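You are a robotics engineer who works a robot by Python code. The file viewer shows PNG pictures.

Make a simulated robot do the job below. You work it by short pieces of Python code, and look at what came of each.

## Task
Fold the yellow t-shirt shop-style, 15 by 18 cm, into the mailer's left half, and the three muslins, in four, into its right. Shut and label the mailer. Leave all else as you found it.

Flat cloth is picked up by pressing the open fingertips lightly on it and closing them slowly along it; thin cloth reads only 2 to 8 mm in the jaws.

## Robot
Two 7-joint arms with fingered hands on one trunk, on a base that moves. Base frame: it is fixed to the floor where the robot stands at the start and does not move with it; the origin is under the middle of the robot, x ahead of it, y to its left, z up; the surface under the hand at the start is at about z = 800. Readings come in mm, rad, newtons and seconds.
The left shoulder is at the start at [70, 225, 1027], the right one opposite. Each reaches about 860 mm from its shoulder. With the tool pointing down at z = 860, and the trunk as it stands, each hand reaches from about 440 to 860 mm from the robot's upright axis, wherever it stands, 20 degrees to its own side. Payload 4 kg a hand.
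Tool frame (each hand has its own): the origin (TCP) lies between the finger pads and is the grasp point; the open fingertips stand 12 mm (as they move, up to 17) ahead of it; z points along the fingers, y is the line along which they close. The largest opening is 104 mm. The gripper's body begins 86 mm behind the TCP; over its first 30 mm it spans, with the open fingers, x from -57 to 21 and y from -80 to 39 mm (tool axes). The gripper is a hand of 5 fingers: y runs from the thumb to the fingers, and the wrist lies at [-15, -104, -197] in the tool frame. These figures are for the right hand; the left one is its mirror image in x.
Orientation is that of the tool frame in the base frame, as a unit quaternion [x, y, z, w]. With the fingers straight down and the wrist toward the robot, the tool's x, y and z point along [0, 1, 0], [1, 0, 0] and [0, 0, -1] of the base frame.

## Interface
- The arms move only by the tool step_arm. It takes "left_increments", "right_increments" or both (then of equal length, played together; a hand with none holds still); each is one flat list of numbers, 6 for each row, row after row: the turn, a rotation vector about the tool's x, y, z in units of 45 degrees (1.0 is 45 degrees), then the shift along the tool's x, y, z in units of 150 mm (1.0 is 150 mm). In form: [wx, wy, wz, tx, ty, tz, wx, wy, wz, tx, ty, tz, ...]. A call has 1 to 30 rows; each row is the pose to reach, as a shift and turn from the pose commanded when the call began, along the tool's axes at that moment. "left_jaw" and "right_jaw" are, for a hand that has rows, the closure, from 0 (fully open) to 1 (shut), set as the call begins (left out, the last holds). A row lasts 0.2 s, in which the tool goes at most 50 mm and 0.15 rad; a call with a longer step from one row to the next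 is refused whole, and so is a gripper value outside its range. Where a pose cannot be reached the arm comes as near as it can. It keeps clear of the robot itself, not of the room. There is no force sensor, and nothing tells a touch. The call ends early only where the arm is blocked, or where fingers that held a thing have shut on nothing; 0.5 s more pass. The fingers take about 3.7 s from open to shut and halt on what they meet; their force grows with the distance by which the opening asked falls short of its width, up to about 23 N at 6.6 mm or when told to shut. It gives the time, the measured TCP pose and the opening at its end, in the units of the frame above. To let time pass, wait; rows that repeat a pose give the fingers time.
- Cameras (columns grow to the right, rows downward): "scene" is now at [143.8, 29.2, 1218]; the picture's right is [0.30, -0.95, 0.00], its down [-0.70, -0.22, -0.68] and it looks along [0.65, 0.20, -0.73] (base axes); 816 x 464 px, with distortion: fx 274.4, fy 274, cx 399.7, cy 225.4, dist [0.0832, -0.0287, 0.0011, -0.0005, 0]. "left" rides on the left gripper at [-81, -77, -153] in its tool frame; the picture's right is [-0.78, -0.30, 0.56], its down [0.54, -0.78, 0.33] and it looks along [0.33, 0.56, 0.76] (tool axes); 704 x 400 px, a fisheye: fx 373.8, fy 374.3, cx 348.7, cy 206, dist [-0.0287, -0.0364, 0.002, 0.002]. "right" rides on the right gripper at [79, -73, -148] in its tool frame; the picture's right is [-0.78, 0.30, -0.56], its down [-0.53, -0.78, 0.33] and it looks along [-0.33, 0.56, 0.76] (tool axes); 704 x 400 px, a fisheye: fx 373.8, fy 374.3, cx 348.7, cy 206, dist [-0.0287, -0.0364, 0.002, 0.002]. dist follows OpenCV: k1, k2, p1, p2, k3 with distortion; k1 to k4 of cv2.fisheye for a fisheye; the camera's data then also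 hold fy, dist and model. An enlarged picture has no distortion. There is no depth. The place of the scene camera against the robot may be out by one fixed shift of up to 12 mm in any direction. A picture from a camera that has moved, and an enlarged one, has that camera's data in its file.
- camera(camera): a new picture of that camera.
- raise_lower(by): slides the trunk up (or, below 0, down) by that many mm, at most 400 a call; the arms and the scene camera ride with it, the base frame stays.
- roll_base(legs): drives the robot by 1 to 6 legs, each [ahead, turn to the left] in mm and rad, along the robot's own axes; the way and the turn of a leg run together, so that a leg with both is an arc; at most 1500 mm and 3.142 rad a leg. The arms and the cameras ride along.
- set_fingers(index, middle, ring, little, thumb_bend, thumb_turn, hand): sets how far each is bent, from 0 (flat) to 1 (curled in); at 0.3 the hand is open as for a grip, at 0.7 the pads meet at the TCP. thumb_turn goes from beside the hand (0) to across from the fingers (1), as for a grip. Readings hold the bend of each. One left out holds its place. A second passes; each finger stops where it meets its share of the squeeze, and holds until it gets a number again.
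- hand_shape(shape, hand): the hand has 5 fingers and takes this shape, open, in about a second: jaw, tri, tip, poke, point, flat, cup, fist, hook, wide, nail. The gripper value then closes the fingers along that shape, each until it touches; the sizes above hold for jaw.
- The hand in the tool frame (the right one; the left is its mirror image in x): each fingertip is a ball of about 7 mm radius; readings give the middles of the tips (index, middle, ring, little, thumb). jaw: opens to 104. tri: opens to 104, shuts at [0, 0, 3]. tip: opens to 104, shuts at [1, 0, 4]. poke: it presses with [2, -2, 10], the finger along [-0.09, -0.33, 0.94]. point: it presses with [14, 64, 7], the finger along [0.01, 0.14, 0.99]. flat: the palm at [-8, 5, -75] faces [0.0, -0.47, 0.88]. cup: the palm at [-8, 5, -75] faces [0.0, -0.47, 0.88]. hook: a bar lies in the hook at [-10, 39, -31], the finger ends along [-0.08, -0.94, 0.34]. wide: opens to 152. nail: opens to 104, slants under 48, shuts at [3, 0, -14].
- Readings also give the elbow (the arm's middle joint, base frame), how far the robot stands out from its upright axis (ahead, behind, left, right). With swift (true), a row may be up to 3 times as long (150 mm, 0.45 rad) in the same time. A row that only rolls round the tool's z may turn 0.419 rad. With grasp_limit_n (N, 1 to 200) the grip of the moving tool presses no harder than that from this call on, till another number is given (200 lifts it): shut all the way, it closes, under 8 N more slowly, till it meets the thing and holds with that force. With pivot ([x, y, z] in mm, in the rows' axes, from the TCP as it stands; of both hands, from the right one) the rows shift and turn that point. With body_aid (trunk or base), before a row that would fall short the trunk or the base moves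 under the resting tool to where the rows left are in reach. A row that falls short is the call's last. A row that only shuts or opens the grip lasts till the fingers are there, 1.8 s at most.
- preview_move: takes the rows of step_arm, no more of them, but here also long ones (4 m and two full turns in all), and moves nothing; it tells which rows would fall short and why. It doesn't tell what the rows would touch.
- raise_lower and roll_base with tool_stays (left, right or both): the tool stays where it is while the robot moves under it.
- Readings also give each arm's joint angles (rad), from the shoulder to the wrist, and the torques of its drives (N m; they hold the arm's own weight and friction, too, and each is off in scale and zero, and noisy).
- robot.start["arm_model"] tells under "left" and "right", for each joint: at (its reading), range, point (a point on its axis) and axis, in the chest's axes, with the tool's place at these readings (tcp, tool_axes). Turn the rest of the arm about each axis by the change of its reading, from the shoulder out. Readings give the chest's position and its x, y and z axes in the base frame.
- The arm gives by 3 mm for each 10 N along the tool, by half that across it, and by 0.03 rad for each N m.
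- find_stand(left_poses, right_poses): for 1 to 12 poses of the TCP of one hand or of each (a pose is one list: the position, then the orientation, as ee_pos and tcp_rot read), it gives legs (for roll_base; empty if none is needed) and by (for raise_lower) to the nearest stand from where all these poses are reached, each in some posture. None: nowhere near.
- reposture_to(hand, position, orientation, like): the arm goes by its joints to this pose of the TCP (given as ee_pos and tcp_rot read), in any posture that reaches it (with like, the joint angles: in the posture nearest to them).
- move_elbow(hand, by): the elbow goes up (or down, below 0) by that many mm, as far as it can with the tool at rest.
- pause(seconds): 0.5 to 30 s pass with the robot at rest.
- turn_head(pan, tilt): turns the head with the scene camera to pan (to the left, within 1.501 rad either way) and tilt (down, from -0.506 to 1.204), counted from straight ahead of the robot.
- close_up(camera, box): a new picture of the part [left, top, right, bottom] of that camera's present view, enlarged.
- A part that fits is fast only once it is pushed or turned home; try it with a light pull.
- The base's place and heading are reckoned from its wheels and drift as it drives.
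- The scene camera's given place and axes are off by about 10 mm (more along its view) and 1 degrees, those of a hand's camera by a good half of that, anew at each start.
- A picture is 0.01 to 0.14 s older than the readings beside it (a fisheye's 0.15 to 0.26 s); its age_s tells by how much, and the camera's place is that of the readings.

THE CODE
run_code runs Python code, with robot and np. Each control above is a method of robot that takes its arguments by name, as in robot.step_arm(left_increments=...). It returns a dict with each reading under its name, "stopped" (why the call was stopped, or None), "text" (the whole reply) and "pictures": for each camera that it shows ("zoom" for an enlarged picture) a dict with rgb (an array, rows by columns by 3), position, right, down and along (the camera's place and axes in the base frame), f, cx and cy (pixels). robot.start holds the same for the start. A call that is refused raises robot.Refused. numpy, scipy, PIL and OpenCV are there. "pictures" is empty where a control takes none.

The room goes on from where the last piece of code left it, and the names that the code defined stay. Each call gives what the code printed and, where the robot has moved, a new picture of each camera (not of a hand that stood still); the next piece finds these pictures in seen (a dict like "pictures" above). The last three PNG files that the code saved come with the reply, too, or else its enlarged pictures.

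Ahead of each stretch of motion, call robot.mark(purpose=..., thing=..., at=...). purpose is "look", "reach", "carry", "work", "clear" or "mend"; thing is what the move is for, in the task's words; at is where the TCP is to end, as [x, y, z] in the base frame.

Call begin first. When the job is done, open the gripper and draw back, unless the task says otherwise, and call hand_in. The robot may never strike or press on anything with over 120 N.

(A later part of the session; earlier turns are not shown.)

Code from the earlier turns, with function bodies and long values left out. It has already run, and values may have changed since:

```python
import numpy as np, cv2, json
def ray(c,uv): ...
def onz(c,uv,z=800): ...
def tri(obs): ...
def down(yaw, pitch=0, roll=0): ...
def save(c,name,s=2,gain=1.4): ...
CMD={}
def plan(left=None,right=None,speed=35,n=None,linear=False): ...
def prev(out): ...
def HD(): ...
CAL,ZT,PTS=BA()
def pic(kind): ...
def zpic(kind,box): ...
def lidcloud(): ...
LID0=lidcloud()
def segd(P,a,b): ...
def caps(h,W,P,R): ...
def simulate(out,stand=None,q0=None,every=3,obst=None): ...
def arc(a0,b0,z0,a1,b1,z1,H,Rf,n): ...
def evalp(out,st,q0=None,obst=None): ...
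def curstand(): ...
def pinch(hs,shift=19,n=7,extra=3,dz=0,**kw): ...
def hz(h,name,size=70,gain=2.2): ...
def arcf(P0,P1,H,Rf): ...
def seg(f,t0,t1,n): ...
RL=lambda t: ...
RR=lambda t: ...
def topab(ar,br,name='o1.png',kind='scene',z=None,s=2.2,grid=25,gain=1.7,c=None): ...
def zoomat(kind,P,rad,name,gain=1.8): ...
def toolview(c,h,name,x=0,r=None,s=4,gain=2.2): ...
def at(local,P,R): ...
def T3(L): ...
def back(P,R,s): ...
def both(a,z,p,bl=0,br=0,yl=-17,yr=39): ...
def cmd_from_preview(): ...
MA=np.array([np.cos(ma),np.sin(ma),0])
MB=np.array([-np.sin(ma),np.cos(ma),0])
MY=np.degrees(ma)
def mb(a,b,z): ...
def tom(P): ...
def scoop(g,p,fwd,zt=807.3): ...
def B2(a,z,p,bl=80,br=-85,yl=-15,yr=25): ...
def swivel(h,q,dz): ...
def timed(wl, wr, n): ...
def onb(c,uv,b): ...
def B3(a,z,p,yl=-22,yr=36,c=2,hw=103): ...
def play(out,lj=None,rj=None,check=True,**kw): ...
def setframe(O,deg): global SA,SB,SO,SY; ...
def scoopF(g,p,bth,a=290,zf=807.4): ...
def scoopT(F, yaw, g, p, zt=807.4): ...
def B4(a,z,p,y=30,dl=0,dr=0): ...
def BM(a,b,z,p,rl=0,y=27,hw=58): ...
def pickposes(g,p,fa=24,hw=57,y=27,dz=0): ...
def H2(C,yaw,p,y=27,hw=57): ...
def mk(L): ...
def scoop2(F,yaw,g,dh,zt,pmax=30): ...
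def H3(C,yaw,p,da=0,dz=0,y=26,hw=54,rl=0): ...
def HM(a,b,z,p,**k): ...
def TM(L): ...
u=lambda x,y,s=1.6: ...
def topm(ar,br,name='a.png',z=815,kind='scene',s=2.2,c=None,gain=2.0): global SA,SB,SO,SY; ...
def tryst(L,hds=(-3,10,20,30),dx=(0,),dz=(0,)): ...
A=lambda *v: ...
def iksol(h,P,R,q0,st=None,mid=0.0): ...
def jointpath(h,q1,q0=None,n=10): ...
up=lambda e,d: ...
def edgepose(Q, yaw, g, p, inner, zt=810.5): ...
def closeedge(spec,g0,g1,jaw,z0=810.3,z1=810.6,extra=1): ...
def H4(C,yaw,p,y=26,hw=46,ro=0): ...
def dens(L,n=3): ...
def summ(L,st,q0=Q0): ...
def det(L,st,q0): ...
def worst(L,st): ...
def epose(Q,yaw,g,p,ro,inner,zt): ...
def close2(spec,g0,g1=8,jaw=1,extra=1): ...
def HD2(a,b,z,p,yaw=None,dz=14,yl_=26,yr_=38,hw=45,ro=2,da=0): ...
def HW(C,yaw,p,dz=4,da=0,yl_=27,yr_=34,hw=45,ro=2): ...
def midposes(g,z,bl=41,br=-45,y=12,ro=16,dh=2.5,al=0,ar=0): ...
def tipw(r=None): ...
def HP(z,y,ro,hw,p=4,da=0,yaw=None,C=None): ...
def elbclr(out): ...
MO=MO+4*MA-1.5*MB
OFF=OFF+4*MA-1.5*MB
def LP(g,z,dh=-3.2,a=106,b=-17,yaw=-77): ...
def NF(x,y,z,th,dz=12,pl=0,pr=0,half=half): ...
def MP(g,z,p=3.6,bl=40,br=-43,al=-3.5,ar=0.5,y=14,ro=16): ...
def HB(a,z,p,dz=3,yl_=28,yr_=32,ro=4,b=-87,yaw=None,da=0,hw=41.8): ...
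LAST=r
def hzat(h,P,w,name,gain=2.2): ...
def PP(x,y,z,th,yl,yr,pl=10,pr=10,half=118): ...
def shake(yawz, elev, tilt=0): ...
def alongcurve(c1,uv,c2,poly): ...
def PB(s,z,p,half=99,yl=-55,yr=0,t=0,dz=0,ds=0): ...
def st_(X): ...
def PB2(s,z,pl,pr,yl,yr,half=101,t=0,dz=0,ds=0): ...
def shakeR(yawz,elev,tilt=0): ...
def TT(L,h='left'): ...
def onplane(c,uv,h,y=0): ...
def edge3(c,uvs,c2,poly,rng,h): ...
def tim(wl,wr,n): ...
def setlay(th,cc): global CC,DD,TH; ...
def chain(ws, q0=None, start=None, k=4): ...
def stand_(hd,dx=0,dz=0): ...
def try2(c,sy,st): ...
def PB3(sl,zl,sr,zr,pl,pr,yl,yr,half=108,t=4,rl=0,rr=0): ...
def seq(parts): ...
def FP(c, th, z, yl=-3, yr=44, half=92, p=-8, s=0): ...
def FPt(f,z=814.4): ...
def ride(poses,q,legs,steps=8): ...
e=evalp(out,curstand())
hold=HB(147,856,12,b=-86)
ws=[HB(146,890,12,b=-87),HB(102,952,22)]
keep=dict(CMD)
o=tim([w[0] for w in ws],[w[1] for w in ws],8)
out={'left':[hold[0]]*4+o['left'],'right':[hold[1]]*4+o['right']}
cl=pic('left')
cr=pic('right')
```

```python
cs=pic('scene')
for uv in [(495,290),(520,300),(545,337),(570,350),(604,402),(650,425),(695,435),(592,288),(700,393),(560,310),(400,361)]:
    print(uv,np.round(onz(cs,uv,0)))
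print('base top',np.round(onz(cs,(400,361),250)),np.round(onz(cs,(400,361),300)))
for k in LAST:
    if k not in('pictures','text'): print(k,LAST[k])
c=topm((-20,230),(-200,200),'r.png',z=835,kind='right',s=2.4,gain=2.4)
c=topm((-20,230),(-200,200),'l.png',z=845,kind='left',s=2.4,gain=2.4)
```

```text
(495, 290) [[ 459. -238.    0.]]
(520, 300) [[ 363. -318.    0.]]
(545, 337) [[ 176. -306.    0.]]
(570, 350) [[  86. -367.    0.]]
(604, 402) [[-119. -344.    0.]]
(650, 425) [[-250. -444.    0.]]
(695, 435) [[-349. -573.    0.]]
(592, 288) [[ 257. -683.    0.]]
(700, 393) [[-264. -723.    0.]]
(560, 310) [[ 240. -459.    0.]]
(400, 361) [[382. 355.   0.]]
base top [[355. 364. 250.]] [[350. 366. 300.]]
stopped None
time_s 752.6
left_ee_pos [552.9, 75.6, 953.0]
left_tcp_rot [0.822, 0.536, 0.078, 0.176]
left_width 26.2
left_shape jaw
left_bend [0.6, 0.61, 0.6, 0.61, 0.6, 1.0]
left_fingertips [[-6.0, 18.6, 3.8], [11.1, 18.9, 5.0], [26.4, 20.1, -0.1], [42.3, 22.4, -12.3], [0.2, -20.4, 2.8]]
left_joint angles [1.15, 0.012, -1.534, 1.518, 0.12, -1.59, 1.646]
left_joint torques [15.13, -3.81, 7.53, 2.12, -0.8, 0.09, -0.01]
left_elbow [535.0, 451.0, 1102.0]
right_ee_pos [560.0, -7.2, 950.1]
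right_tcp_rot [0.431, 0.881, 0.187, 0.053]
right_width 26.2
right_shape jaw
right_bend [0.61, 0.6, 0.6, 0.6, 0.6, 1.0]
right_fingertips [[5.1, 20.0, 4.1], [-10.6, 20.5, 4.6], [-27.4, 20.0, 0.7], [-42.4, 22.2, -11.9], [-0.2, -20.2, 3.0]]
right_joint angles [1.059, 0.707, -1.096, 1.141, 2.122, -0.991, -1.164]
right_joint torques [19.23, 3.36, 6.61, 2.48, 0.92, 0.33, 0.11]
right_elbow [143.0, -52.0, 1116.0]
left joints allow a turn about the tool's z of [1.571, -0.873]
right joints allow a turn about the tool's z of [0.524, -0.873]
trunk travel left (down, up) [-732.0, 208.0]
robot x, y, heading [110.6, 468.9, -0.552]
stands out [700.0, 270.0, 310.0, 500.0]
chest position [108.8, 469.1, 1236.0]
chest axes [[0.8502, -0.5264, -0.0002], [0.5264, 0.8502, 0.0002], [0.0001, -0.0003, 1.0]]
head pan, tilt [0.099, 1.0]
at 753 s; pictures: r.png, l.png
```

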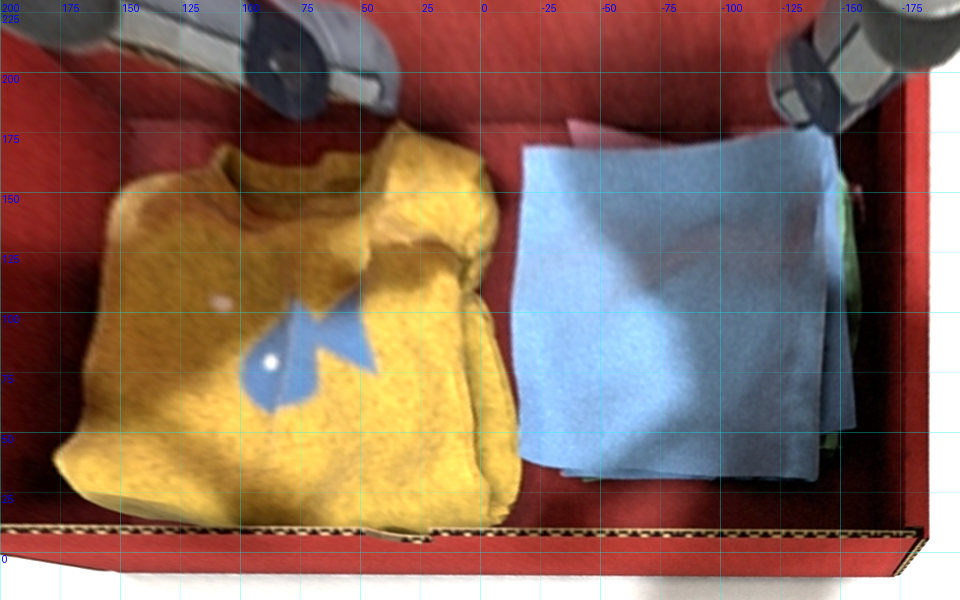

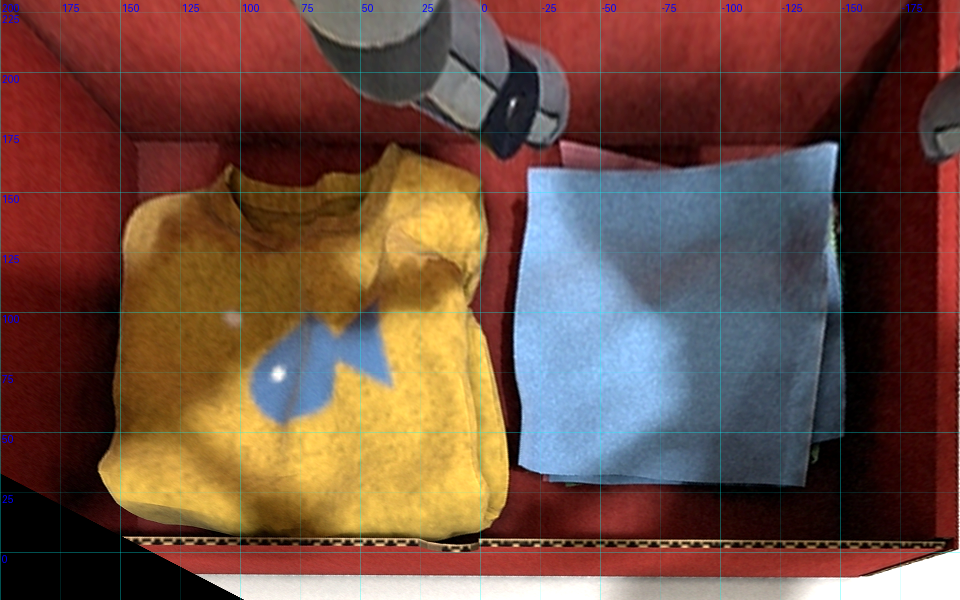

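```python
cr=pic('right'); cl=pic('left'); cs=pic('scene')
z1=zoomat('scene',mb(212,-150,1020),150,'s.png',1.8)
z2=zpic('right',[420,0,704,290]); save(z2,'r.png',1,2.0)
z3=zoomat('scene',mb(212,160,1000),150,'l.png',1.8)
```

```text
at 753 s; pictures: s.png, r.png, l.png
```

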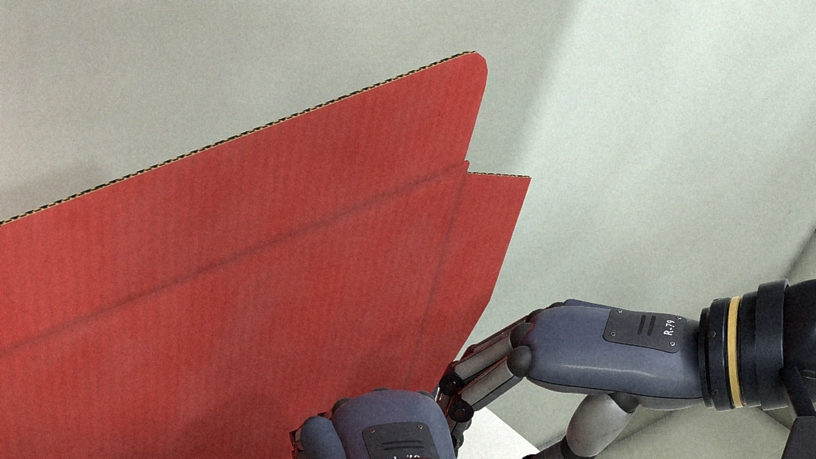

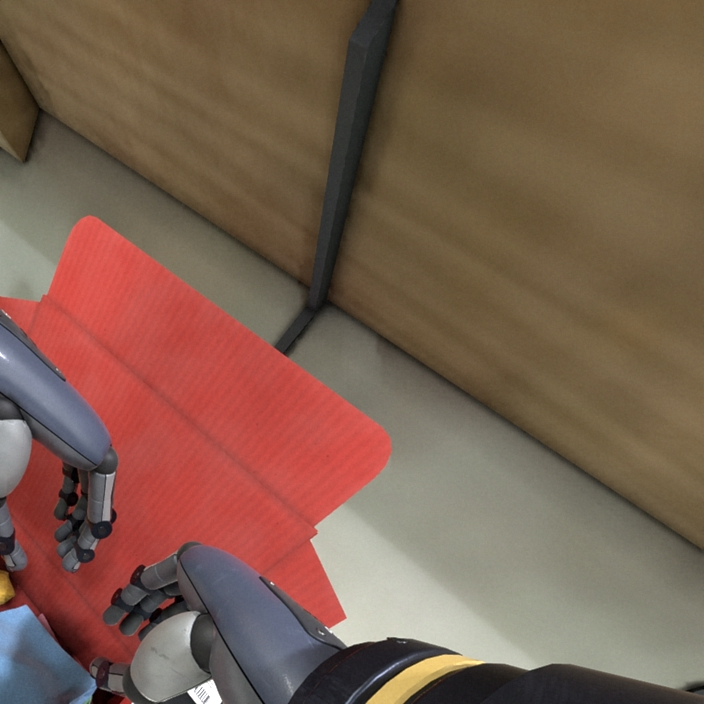

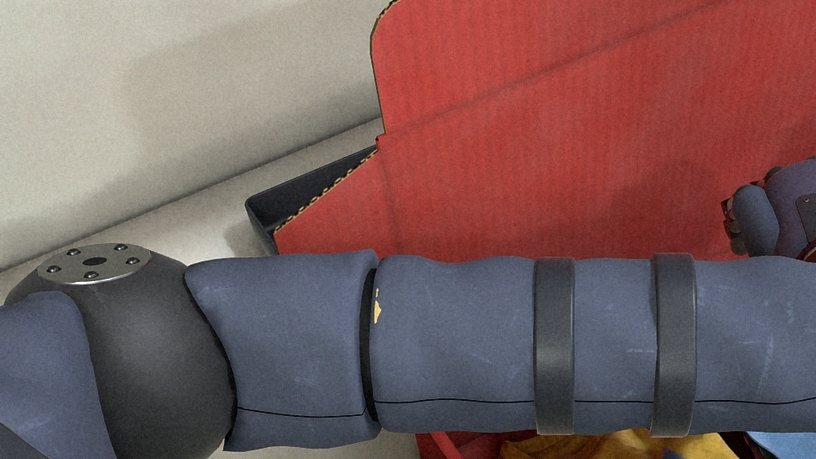

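```python
def TM(L):
    o={}
    for nm,ob in L:
        X,e=tri(ob); o[nm]=X; print(nm,'mb',tom(X).round(1),'z',X[2].round(1),'xy',X[:2].round(),np.round(e,1))
    return o
o=TM([('wingtipR',[(z1,(531,177)),(z2,(346,618))]),('junctionR',[(z1,(467,172)),(z2,(310,540))]),('lidcornerR',[(z1,(469,161)),(z2,(317,532))]),('tuckR',[(z1,(484,57)),(z2,(392,445))]),
      ('junctionL',[(z3,(378,149)),(z2,(41,301))]),('lidcornerL',[(z3,(377,138)),(z2,(44,295))])])
z4=zpic('left',[0,0,480,400]); save(z4,'l.png',1,2.0)
z5=zpic('scene',[0,0,816,200]); save(z5,'s.png',1,2.0)
```

```text
wingtipR mb [ 212.4 -235. ] z 1054.3 xy [ 682. -102.] [1.5 1.5]
junctionR mb [ 212.2 -171.8] z 1077.7 xy [675. -39.] [1.2 1.2]
lidcornerR mb [ 212.  -170.4] z 1084.8 xy [675. -37.] [1.3 1.3]
tuckR mb [ 209.8 -156.4] z 1147.1 xy [671. -24.] [0.4 0.4]
junctionL mb [211.2 174.8] z 1081.0 xy [637. 306.] [0.4 0.4]
lidcornerL mb [211.6 174.2] z 1086.7 xy [638. 305.] [0.7 0.7]
at 753 s; pictures: l.png, s.png
```

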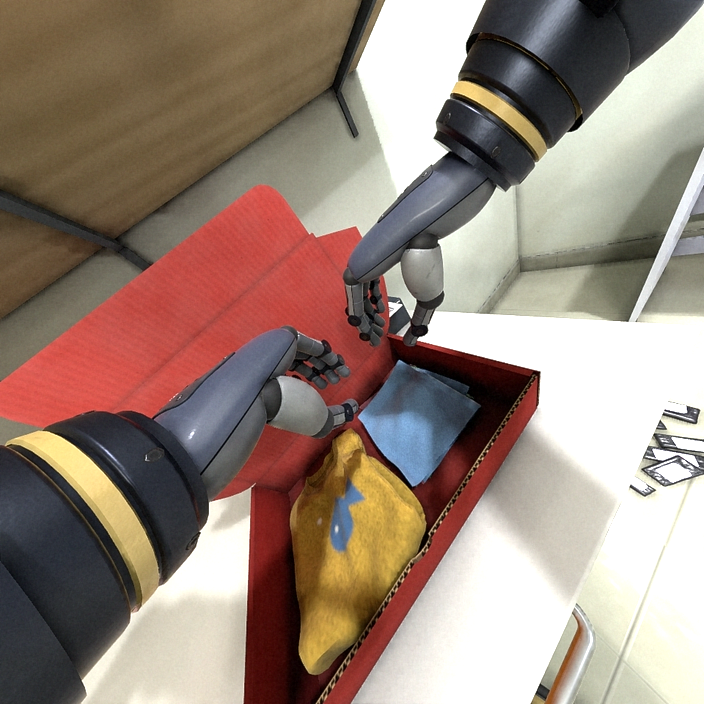

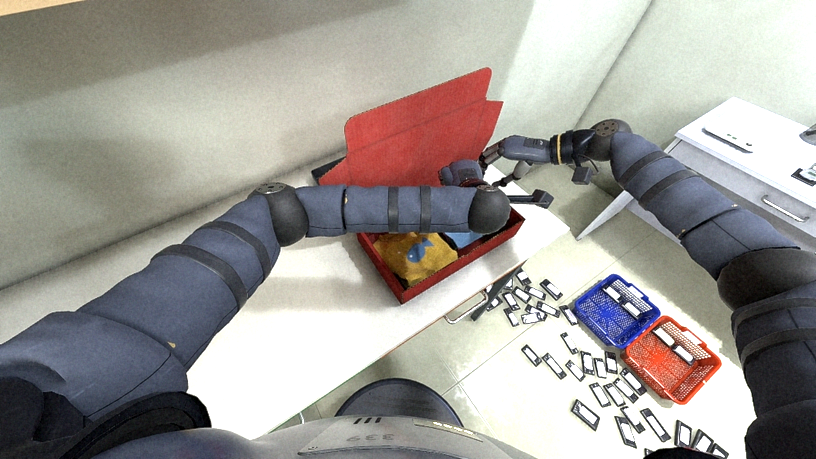

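```python
o=TM([('bracket corner',[(z2,(316,308)),(z4,(117,248))])])
print('shelf front edge from scene at z=1400..1450:',[ (z,np.round(tom(np.ravel(onz(z5,(60,8),z))))) for z in (1350,1380,1400)])
za=zoomat('right',mb(90,80,835),110,'r.png',2.4); zb=zoomat('left',mb(90,80,835),110,'l.png',2.4); zc=zoomat('scene',mb(80,80,835),100,'s.png',2.4)
```

```text
bracket corner mb [646.3  80.4] z 1351.4 xy [1080.  258.] [1.5 1.5]
shelf front edge from scene at z=1400..1450: [(1350, array([143., 385.])), (1380, array([ -1., 356.])), (1400, array([-97., 337.]))]
at 753 s; pictures: r.png, l.png, s.png
```

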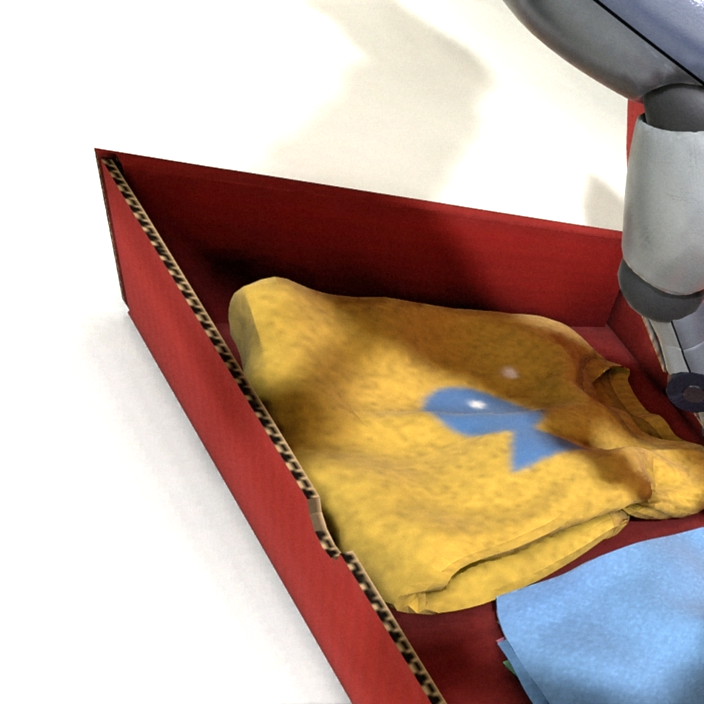

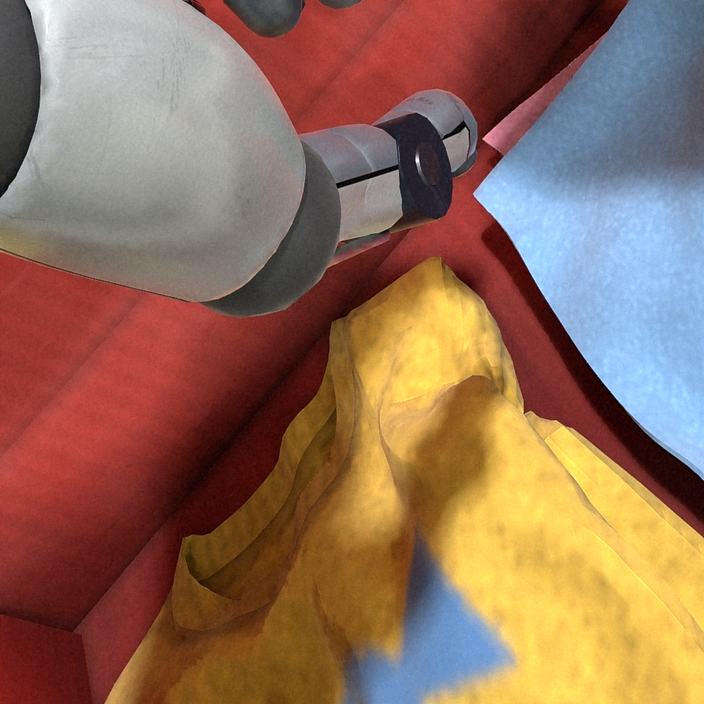

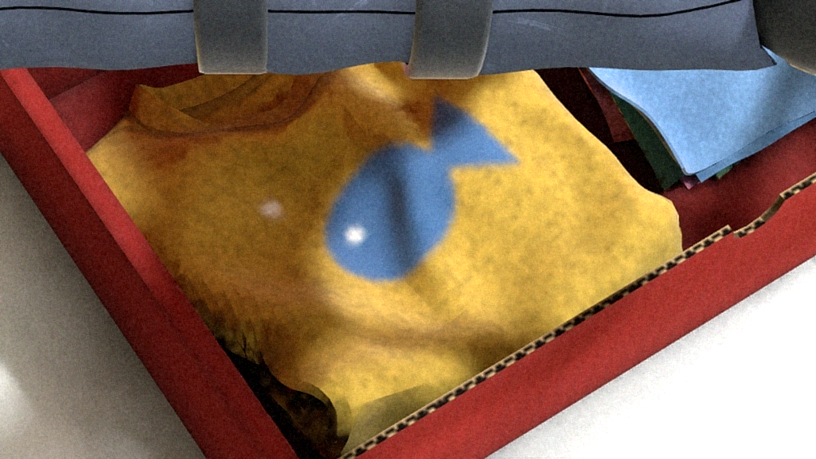

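```python
for uv in [(40,277),(200,215),(300,172)]: print('wall foot',np.round(tom(np.ravel(onz(z5,uv,ZT)))))
def ona(c,uv,a):
    v=ray(c,uv)[0]; p=np.array(c['position']); t=(a-(p-MO)@MA)/(v@MA); return p+v*t
def onb(c,uv,b):
    v=ray(c,uv)[0]; p=np.array(c['position']); t=(b-(p-MO)@MB)/(v@MB); return p+v*t
def mz(X): X=np.ravel(X); return np.r_[tom(X),X[2]].round(1)
for aw in (400,430,460):
    print(aw,mz(ona(z2,(316,308),aw)),mz(ona(z4,(117,248),aw)),'2nd',mz(ona(z4,(335,88),aw)))
z6=zpic('right',[380,0,704,200]); save(z6,'r.png',1,2.0)
o=TM([('eye',[(za,(477,404)),(zc,(354,236))]),('bubble',[(za,(510,373)),(zc,(271,209)),]),('tail',[(za,(511,471)),(zc,(521,161)),(zb,(517,662))]),('collarL',[(za,(628,367)),(zc,(136,85)),(zb,(183,537))]),
   ('blueFL',[(za,(497,598)),(zc,(688,176))])])
print([mz(c['position']) for c in (za,zb,zc)])
```

```text
wall foot [564. 922.]
wall foot [551. 530.]
wall foot [559. 214.]
400 [ 400.     2.8 1253. ] [ 400.    33.1 1251.6] 2nd [ 400.  -484.4 1253.7]
430 [ 430.    12.2 1264.8] [ 430.    38.9 1264. ] 2nd [ 430.  -513.6 1266.2]
460 [ 460.    21.6 1276.6] [ 460.    44.7 1276.3] 2nd [ 460.  -542.8 1278.7]
eye mb [88.2 99.3] z 822.4 xy [523. 218.] [1.4 1.4]
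bubble mb [113.  118.8] z 823.9 xy [545. 240.] [1.6 1.6]
tail mb [71.9 38.7] z 840.8 xy [513. 156.] [1.1 2.5 1.4]
collarL mb [193.  128.2] z 812.5 xy [624. 257.] [1.5 2.1 1.7]
blueFL mb [ 42.  -14.3] z 829.5 xy [489. 100.] [0.3 0.3]
[array([ -55.8, -140. , 1073.9]), array([ -43.7,  -52.7, 1068.8]), array([-180.8,  319.7, 1417.5])]
at 753 s; pictures: r.png
```

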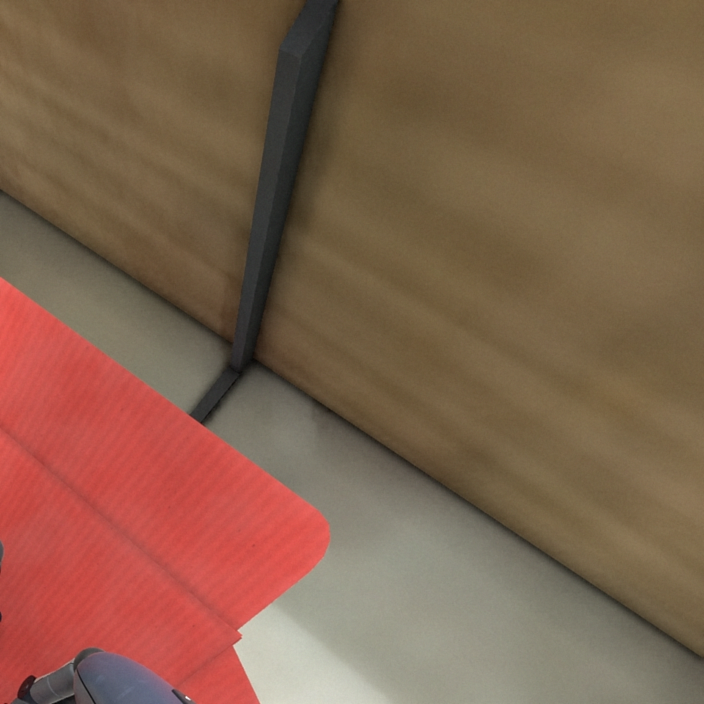

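```python
Rl=down(MY-90,0,0); Pl_,_=at([2.7,48,3.5],mb(70,150,0),Rl); Pl_[2]=935
wl=[(mb(85,70,975),down(-45,14,-3)),(Pl_,Rl)]
wr=[(mb(75,-95,965),down(44,16,4)),(mb(55,-45,950),down(56,6,4))]
out=tim(wl,wr,12); e=evalp(out,curstand()); print(len(out['left']),e); print(tom(Pl_)); print(prev(out)[:80]); q=simulate(out)
```

```text
12 ({'left': [0, (0.24, 4), (50, 'fing-lid')], 'right': [0, (0.76, 5), (73, 'palm-lid')]}, (50, 'cam-cam'), {'left': array([ 1.26 ,  0.863, -1.613,  2.258,  0.867, -0.936,  0.64 ]), 'right': array([ 1.101,  0.698, -1.138,  1.417,  1.852, -1.225, -0.98 ])})
[ 67.3 198. ]
every row is in reach
left fingertips at the last pose, as now bent (base frame)
 2 | l e0 m0.45(q6) elb[ 573.  519. 1109.] clr 76 palm-lid | r e0 m0.81(q5) elb[ 134.  -57. 1120.] clr 83 palm-lid | arms 89 palm-palm
 5 | l e0 m0.34(q4) elb[ 601.  617. 1133.] clr 81 palm-lid | r e0 m0.88(q6) elb[ 133.  -59. 1124.] clr 93 palm-lid | arms 130 palm-palm
 8 | l e0 m0.24(q4) elb[ 601.  688. 1158.] clr 74 fing-lid | r e0 m0.82(q6) elb[ 140.  -57. 1125.] clr 99 fing-lid | arms 150 palm-palm
11 | l e0 m0.26(q4) elb[ 597.  711. 1165.] clr 50 fing-lid | r e0 m0.78(q6) elb[ 149.  -54. 1124.] clr 89 fing-lid | arms 153 palm-palm
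at 753 s; pictures: scene
```

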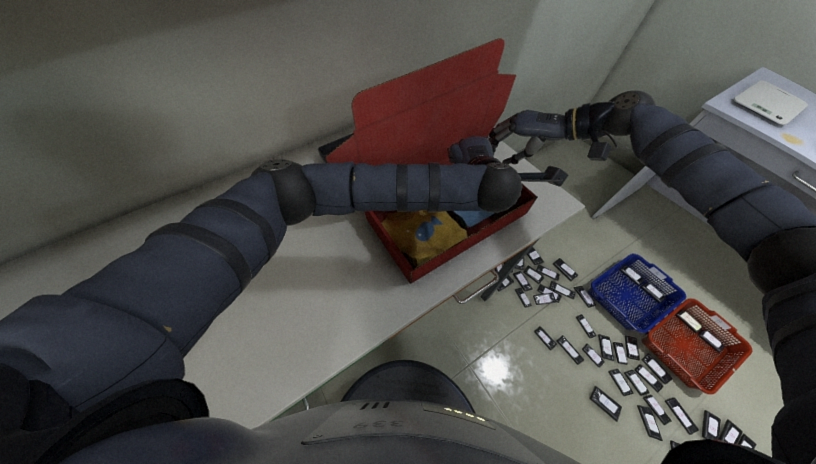

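```python
wl=[(mb(95,40,970),down(-50,14,-3)),(mb(98,108,950),Rl)]
wr=[(mb(78,-105,962),down(44,16,4)),(mb(58,-62,950),down(56,6,4))]
out=tim(wl,wr,11); e=evalp(out,curstand()); print(len(out['left']),e[:2])
robot.mark(purpose='reach',thing='yellow t-shirt: its two sides, to ease them in clear of the lid wings',at=[float(v) for v in Pl_.round()])
r=play(out,lj=0.2)
cl=pic('left'); save(cl,'a.png',2,2.2)
c=topm((-20,230),(-60,220),'l.png',z=822,kind='left',s=3,gain=2.4)
c=topm((-20,230),(-60,220),'r.png',z=822,kind='right',s=3,gain=2.4)
print(mz(cl['position']),mz(pic('right')['position']))
```

```text
11 ({'left': [0, (0.43, 6), (53, 'wrist-lid')], 'right': [0, (0.75, 5), (72, 'palm-lid')]}, (49, 'cam-cam'))
t=755.1 stopped=None base=[110.6, 468.9, -0.552] chest z=1236.6
 left: [532.7 227.7 950. ] err [0.9 0.4 0. ] rot err 0.1 w=83.6 q=[ 1.38  0.63 -1.63  1.94  1.05 -0.89  0.55] elbow=[613.0, 632.0, 1183.0]
 right: [510.4  54.6 949.4] err [ 0.4  0.6 -0.6] rot err 0.3 w=26.2 q=[ 1.19  0.71 -1.27  1.35  1.96 -1.18 -1.06] elbow=[153.0, -59.0, 1145.0]
  >> left joints allow a turn about the tool's z of: [3.316, -2.443] | right joints allow a turn about the tool's z of: [3.84, -1.92]
[  11.4  179.8 1098.6] [ -61.9  -92.4 1106.4]
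at 755 s; pictures: scene, right, left, a.png, l.png, r.png
```

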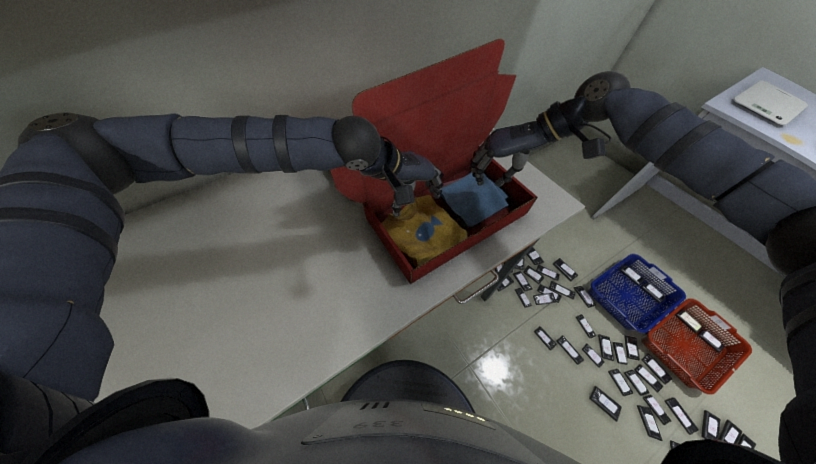

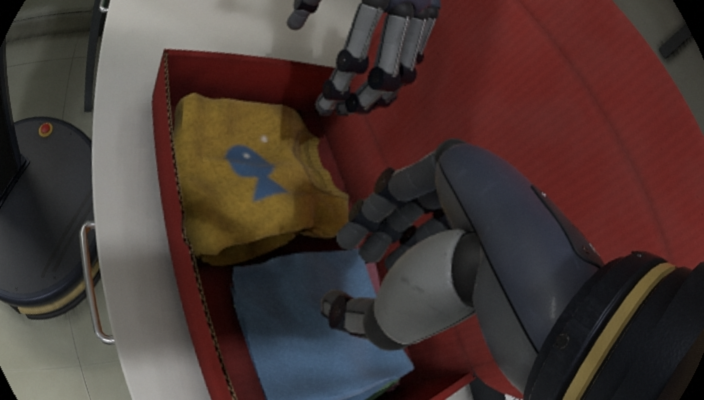

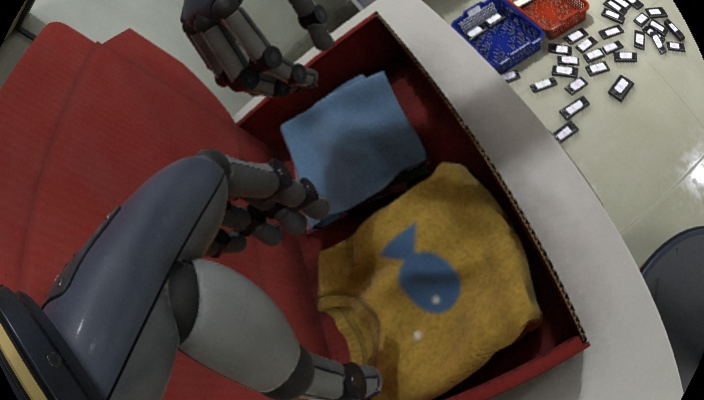

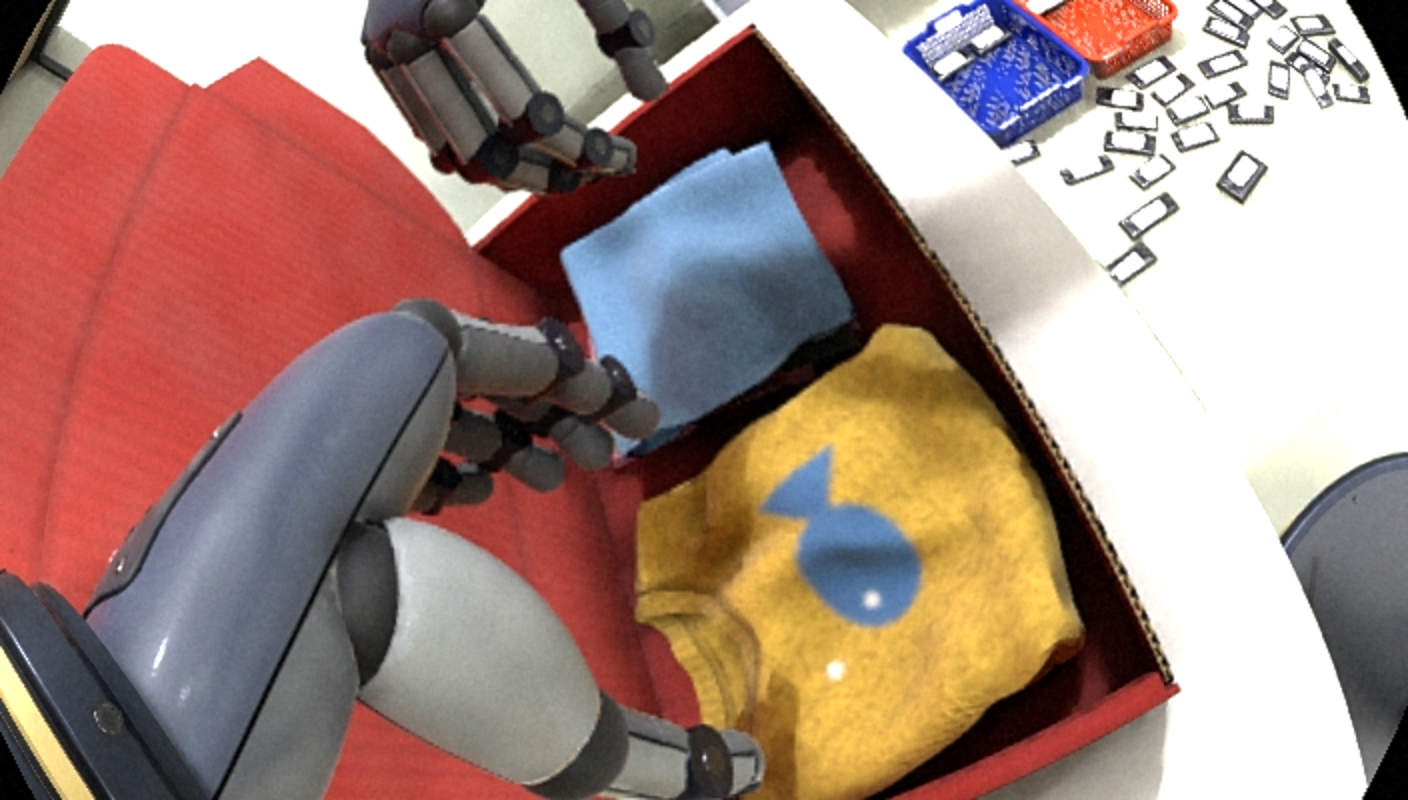

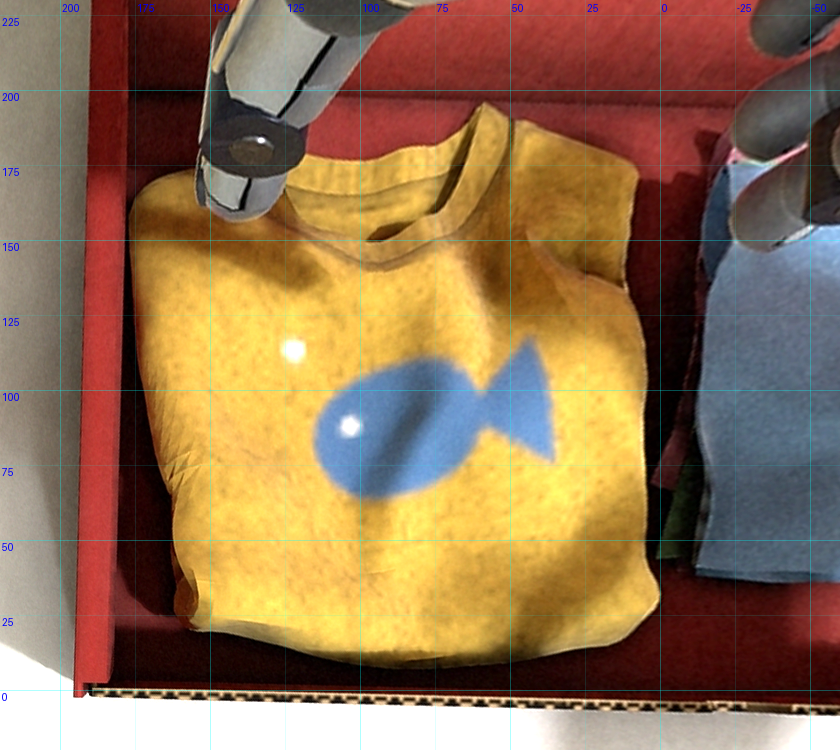

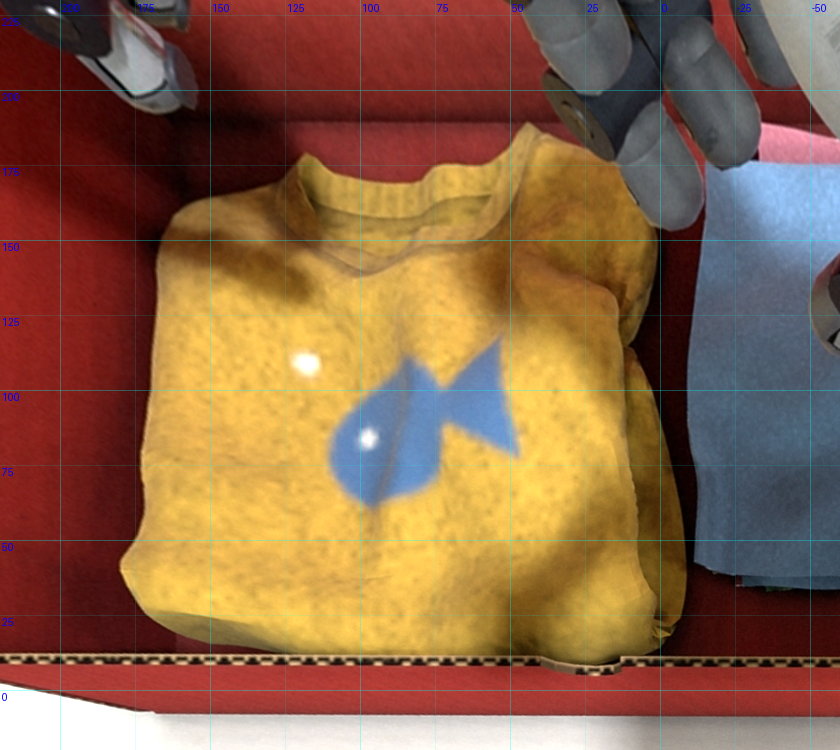

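```python
print(LAST['left_fingertips'])
ft=np.array(LAST['left_fingertips']); Rl=down(MY-86,0,0)
def LF(a,b,z): 
    return (mb(a,b,z)-Rl@ft[1],Rl)
wl=[LF(132,150,905),LF(136,164.5,880),LF(136,165,835),LF(136,165,820)]
out=plan(left=wl,n=11); print(evalp({'left':out['left'],'right':[CMD['right']]*len(out['left'])},curstand())[:2]); print([mz(p[0]+p[1]@ft[3]) for p in out['left']])
```

```text
[[-5.6, 47.9, 4.4], [11.1, 48.8, 4.6], [28.2, 49.2, 0.5], [43.2, 48.4, -14.8], [0.4, -49.8, 3.1]]
({'left': [0, (0.39, 4), (-14, 'palm-lid')], 'right': [0, (0.82, 6), (92, 'fing-lid')]}, (88, 'palm-palm'))
[array([142.4,  65. , 964.5]), array([145.9,  80.3, 962.4]), array([151.3, 103.5, 955.7]), array([156.2, 123.8, 945.9]), array([160.8, 141.2, 934.1]), array([164.9, 156.1, 920.8]), array([168., 167., 901.]), array([168. , 167.5, 879.6]), array([168. , 167.6, 857.1]), array([168. , 167.6, 843.8]), array([168. , 167.6, 839.4])]
at 755 s; pictures: none, as the robot has not moved
```

```python
L=LID0+OFF; Lm=np.array([mz(p) for p in L]); print(Lm.min(0),Lm.max(0)); print(np.unique(np.round(Lm[Lm[:,2]<880][:,:2]/10)*10,axis=0)[::4])
P,R=out['left'][-1]
for a,b in [([20,20,-80],[20,-20,-120])]: pass
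pts={'little knuckle':[58,35,-85],'little PIP':[52,62,-55],'palm side':[58,-20,-110],'heel':[50,-55,-129],'wrist':[15,-104,-197],'cam':[-81,-77,-153],'thumb':[0,-50,3],'thumbMCP':[0,-62,-45]}
for k,v in pts.items(): print(k,mz(P+R@np.array(v,float)))
```

```text
[  -5.6 -186.9  870. ] [ 220.5  235.9 1146. ]
[[ -10. -180.]
 [  -0.  -50.]
 [  -0.   90.]
 [  10. -180.]
 [  50. -180.]
 [  90. -190.]
 [ 130. -190.]
 [ 170. -190.]
 [ 220. -190.]
 [ 220.  -70.]
 [ 220.   40.]
 [ 220.  150.]]
little knuckle [181.8 182.  909.6]
little PIP [177.7 154.7 879.6]
palm side [178.  236.9 934.6]
heel [167.6 271.3 953.6]
wrist [ 129.2  317.7 1021.6]
cam [ 35.3 284.1 977.6]
thumb [118.  262.8 821.6]
thumbMCP [117.2 274.8 869.6]
at 755 s; pictures: none, as the robot has not moved
```

```python
r=play(out)
print(LAST['left_fingertips'])
zl=zoomat('scene',mb(130,150,830),70,'s.png',2.2); zr=zoomat('right',mb(130,150,830),70,'r.png',2.4)
```

```text
t=757.8 stopped=None base=[110.6, 468.9, -0.552] chest z=1236.8
 left: [544.3 333.6 825.6] err [ 0.3 -0.5  1. ] rot err 0.5 w=83.3 q=[ 1.09  0.89 -1.72  2.    0.69 -0.66  0.59] elbow=[582.0, 728.0, 1131.0]
 right: [510.1  54.  949.7] err [ 0.1 -0.  -0.3] rot err 0.4 w=26.2 q=[ 1.19  0.71 -1.27  1.35  1.96 -1.18 -1.06] elbow=[153.0, -59.0, 1145.0]
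  >> left joints allow a turn about the tool's z of: [0.349, -2.443]
[[-5.6, 47.9, 4.4], [11.1, 48.8, 4.6], [28.2, 49.2, 0.5], [43.2, 49.8, -15.8], [0.4, -49.8, 3.1]]
at 758 s; pictures: scene, left, s.png, r.png
```

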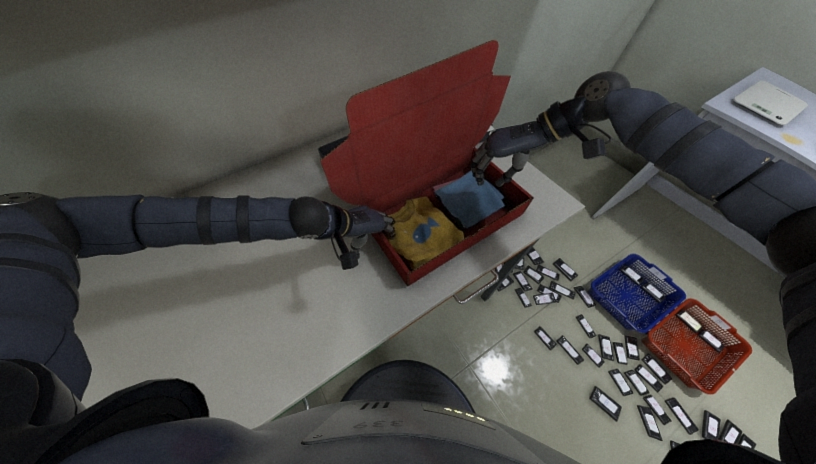

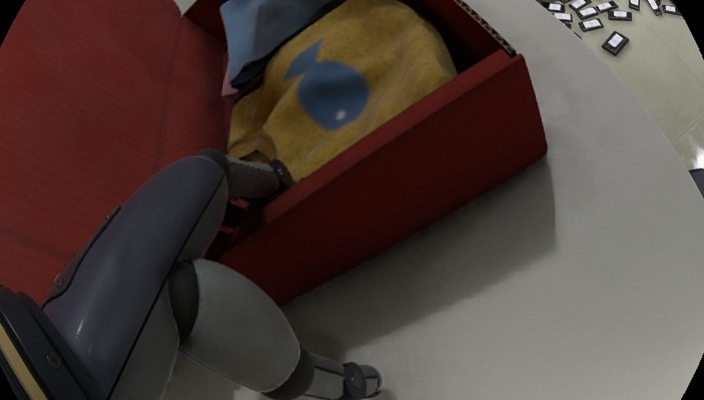

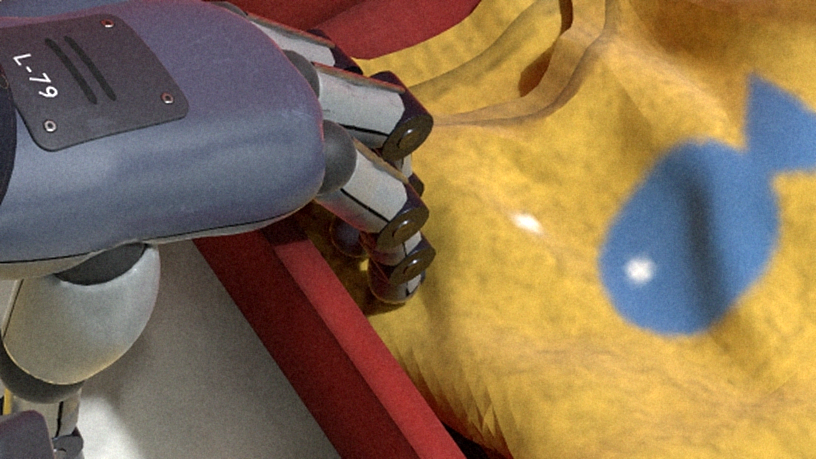

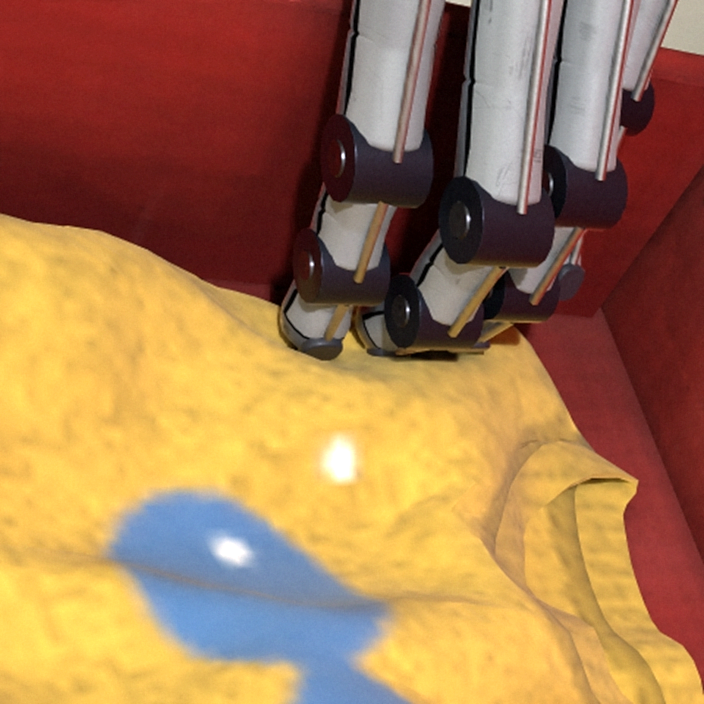

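```python
robot.mark(purpose='work',thing='yellow t-shirt: ease the left shoulder in',at=[float(v) for v in LF(136,153,820.5)[0].round()])
r=play({'left':[LF(136,b,820.6) for b in (163.5,160,156,153)]},check=False)
zl=zoomat('scene',mb(100,90,830),130,'s.png',2.2); zr=zoomat('right',mb(130,150,830),70,'r.png',2.4)
c=topm((-40,250),(-220,220),'a.png',z=872,s=2.2)
```

```text
t=759.5 stopped=None base=[110.6, 468.9, -0.552] chest z=1236.4
 left: [546.3 322.4 825.1] err [ 1.   0.2 -0.1] rot err 0.3 w=83.3 q=[ 1.12  0.86 -1.74  1.97  0.7  -0.66  0.62] elbow=[586.0, 716.0, 1132.0]
 right: [510.5  54.3 949.6] err [ 0.5  0.3 -0.4] rot err 0.4 w=26.2 q=[ 1.19  0.71 -1.27  1.35  1.96 -1.18 -1.05] elbow=[153.0, -59.0, 1145.0]
  >> left joints allow a turn about the tool's z of: [0.349, -2.443]
at 760 s; pictures: scene, left, s.png, r.png, a.png
```

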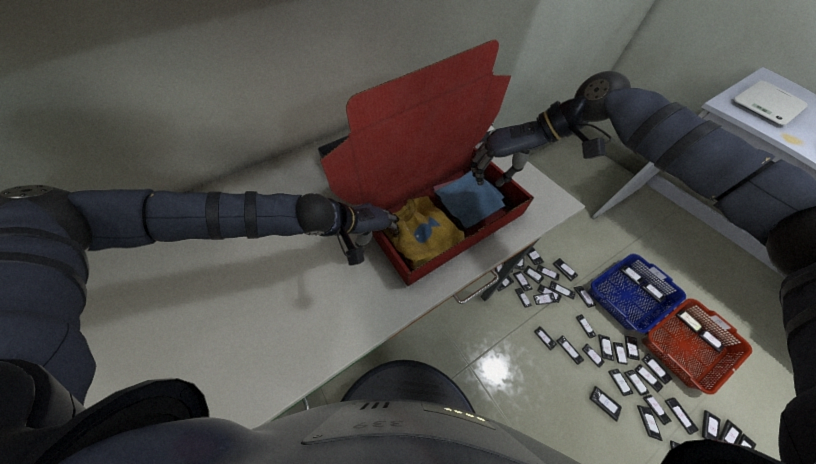

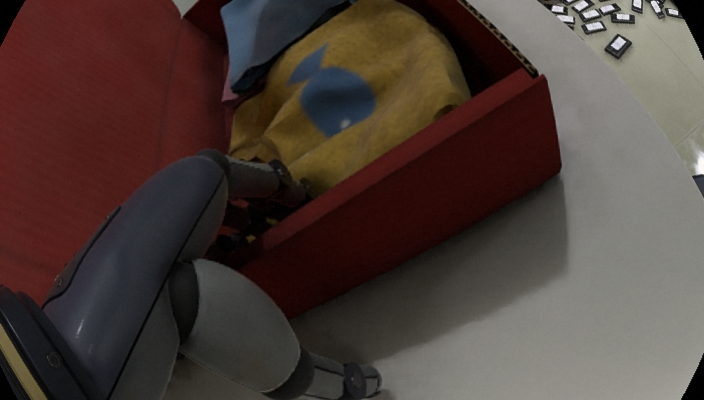

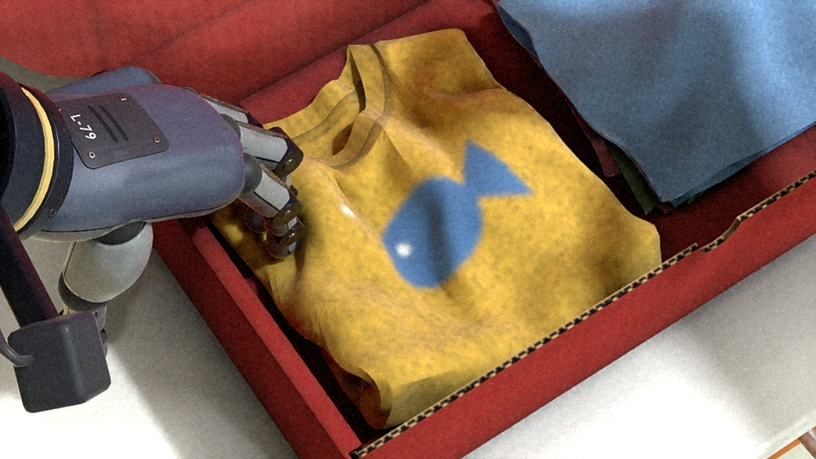

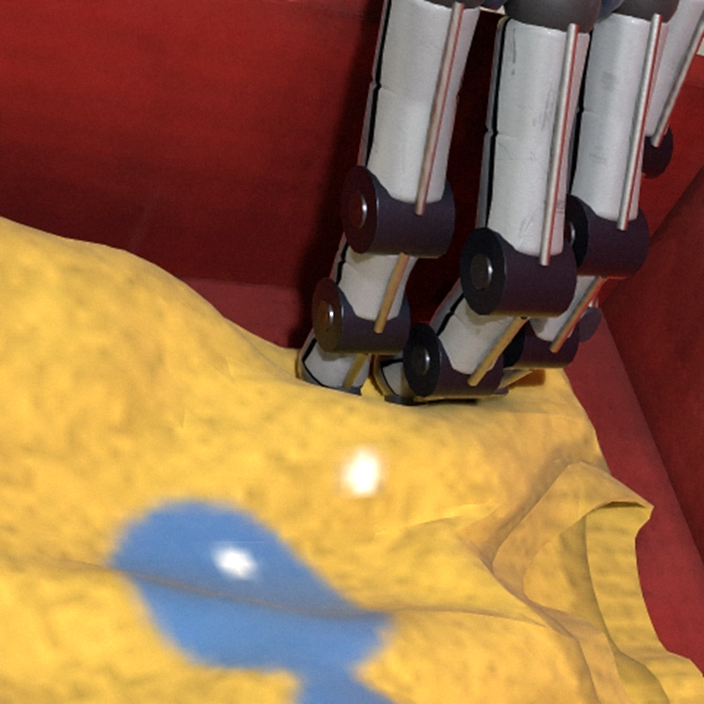

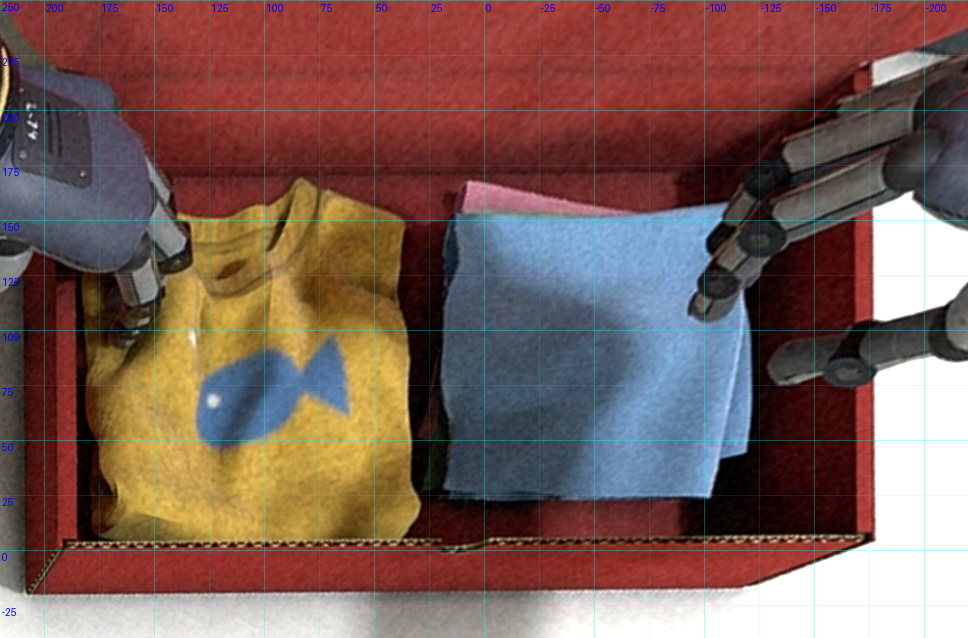

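```python
robot.mark(purpose='clear',thing='yellow t-shirt: lift the hands off',at=[float(v) for v in mb(90,115,985).round()])
o1={'left':[LF(136,150.5,820.6),LF(136,150,824)],'right':[CMD['right']]*2}
keep=dict(CMD); CMD['left']=o1['left'][-1]
o2=tim([LF(134,150,880),LF(120,128,935),(mb(92,118,985),down(-72,6,-2))],[(mb(50,-64,965),down(50,8,4)),(mb(35,-70,985),down(38,12,4)),(mb(15,-75,1000),down(24,18,4))],11); CMD.update(keep)
out={h:o1[h]+o2[h] for h in o1}; print(evalp(out,curstand())[:2])
r=play(out)
c=topm((-20,230),(-60,220),'l.png',z=822,kind='left',s=3,gain=2.4)
c=topm((-20,230),(-60,220),'r.png',z=822,kind='right',s=3,gain=2.4)
zs=zoomat('scene',mb(100,90,830),130,'s.png',2.2)
print(mz(pic('left')['position']),mz(pic('right')['position']))
```

```text
({'left': [0, (0.36, 4), (-23, 'fing-lid')], 'right': [0, (0.67, 4), (92, 'fing-lid')]}, (150, 'palm-palm'))
t=762.6 stopped=None base=[110.6, 468.9, -0.552] chest z=1236.2
 left: [525.1 236.5 985.5] err [ 0.4 -0.1  0.5] rot err 0.3 w=83.6 q=[ 1.35  0.7  -1.55  2.12  0.83 -1.    0.89] elbow=[611.0, 655.0, 1178.0]
 right: [469.3  37.3 999.5] err [ 0.7  0.8 -0.5] rot err 0.0 w=26.2 q=[ 1.08  1.1  -1.21  1.84  1.8  -0.67 -0.49] elbow=[26.0, -80.0, 1164.0]
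  >> left joints allow a turn about the tool's z of: [3.665, -2.094] | right joints allow a turn about the tool's z of: [0.175, -2.793]
[  -6.2  186.1 1128.8] [-131.4  -48.1 1132.7]
at 763 s; pictures: scene, right, left, l.png, r.png, s.png
```

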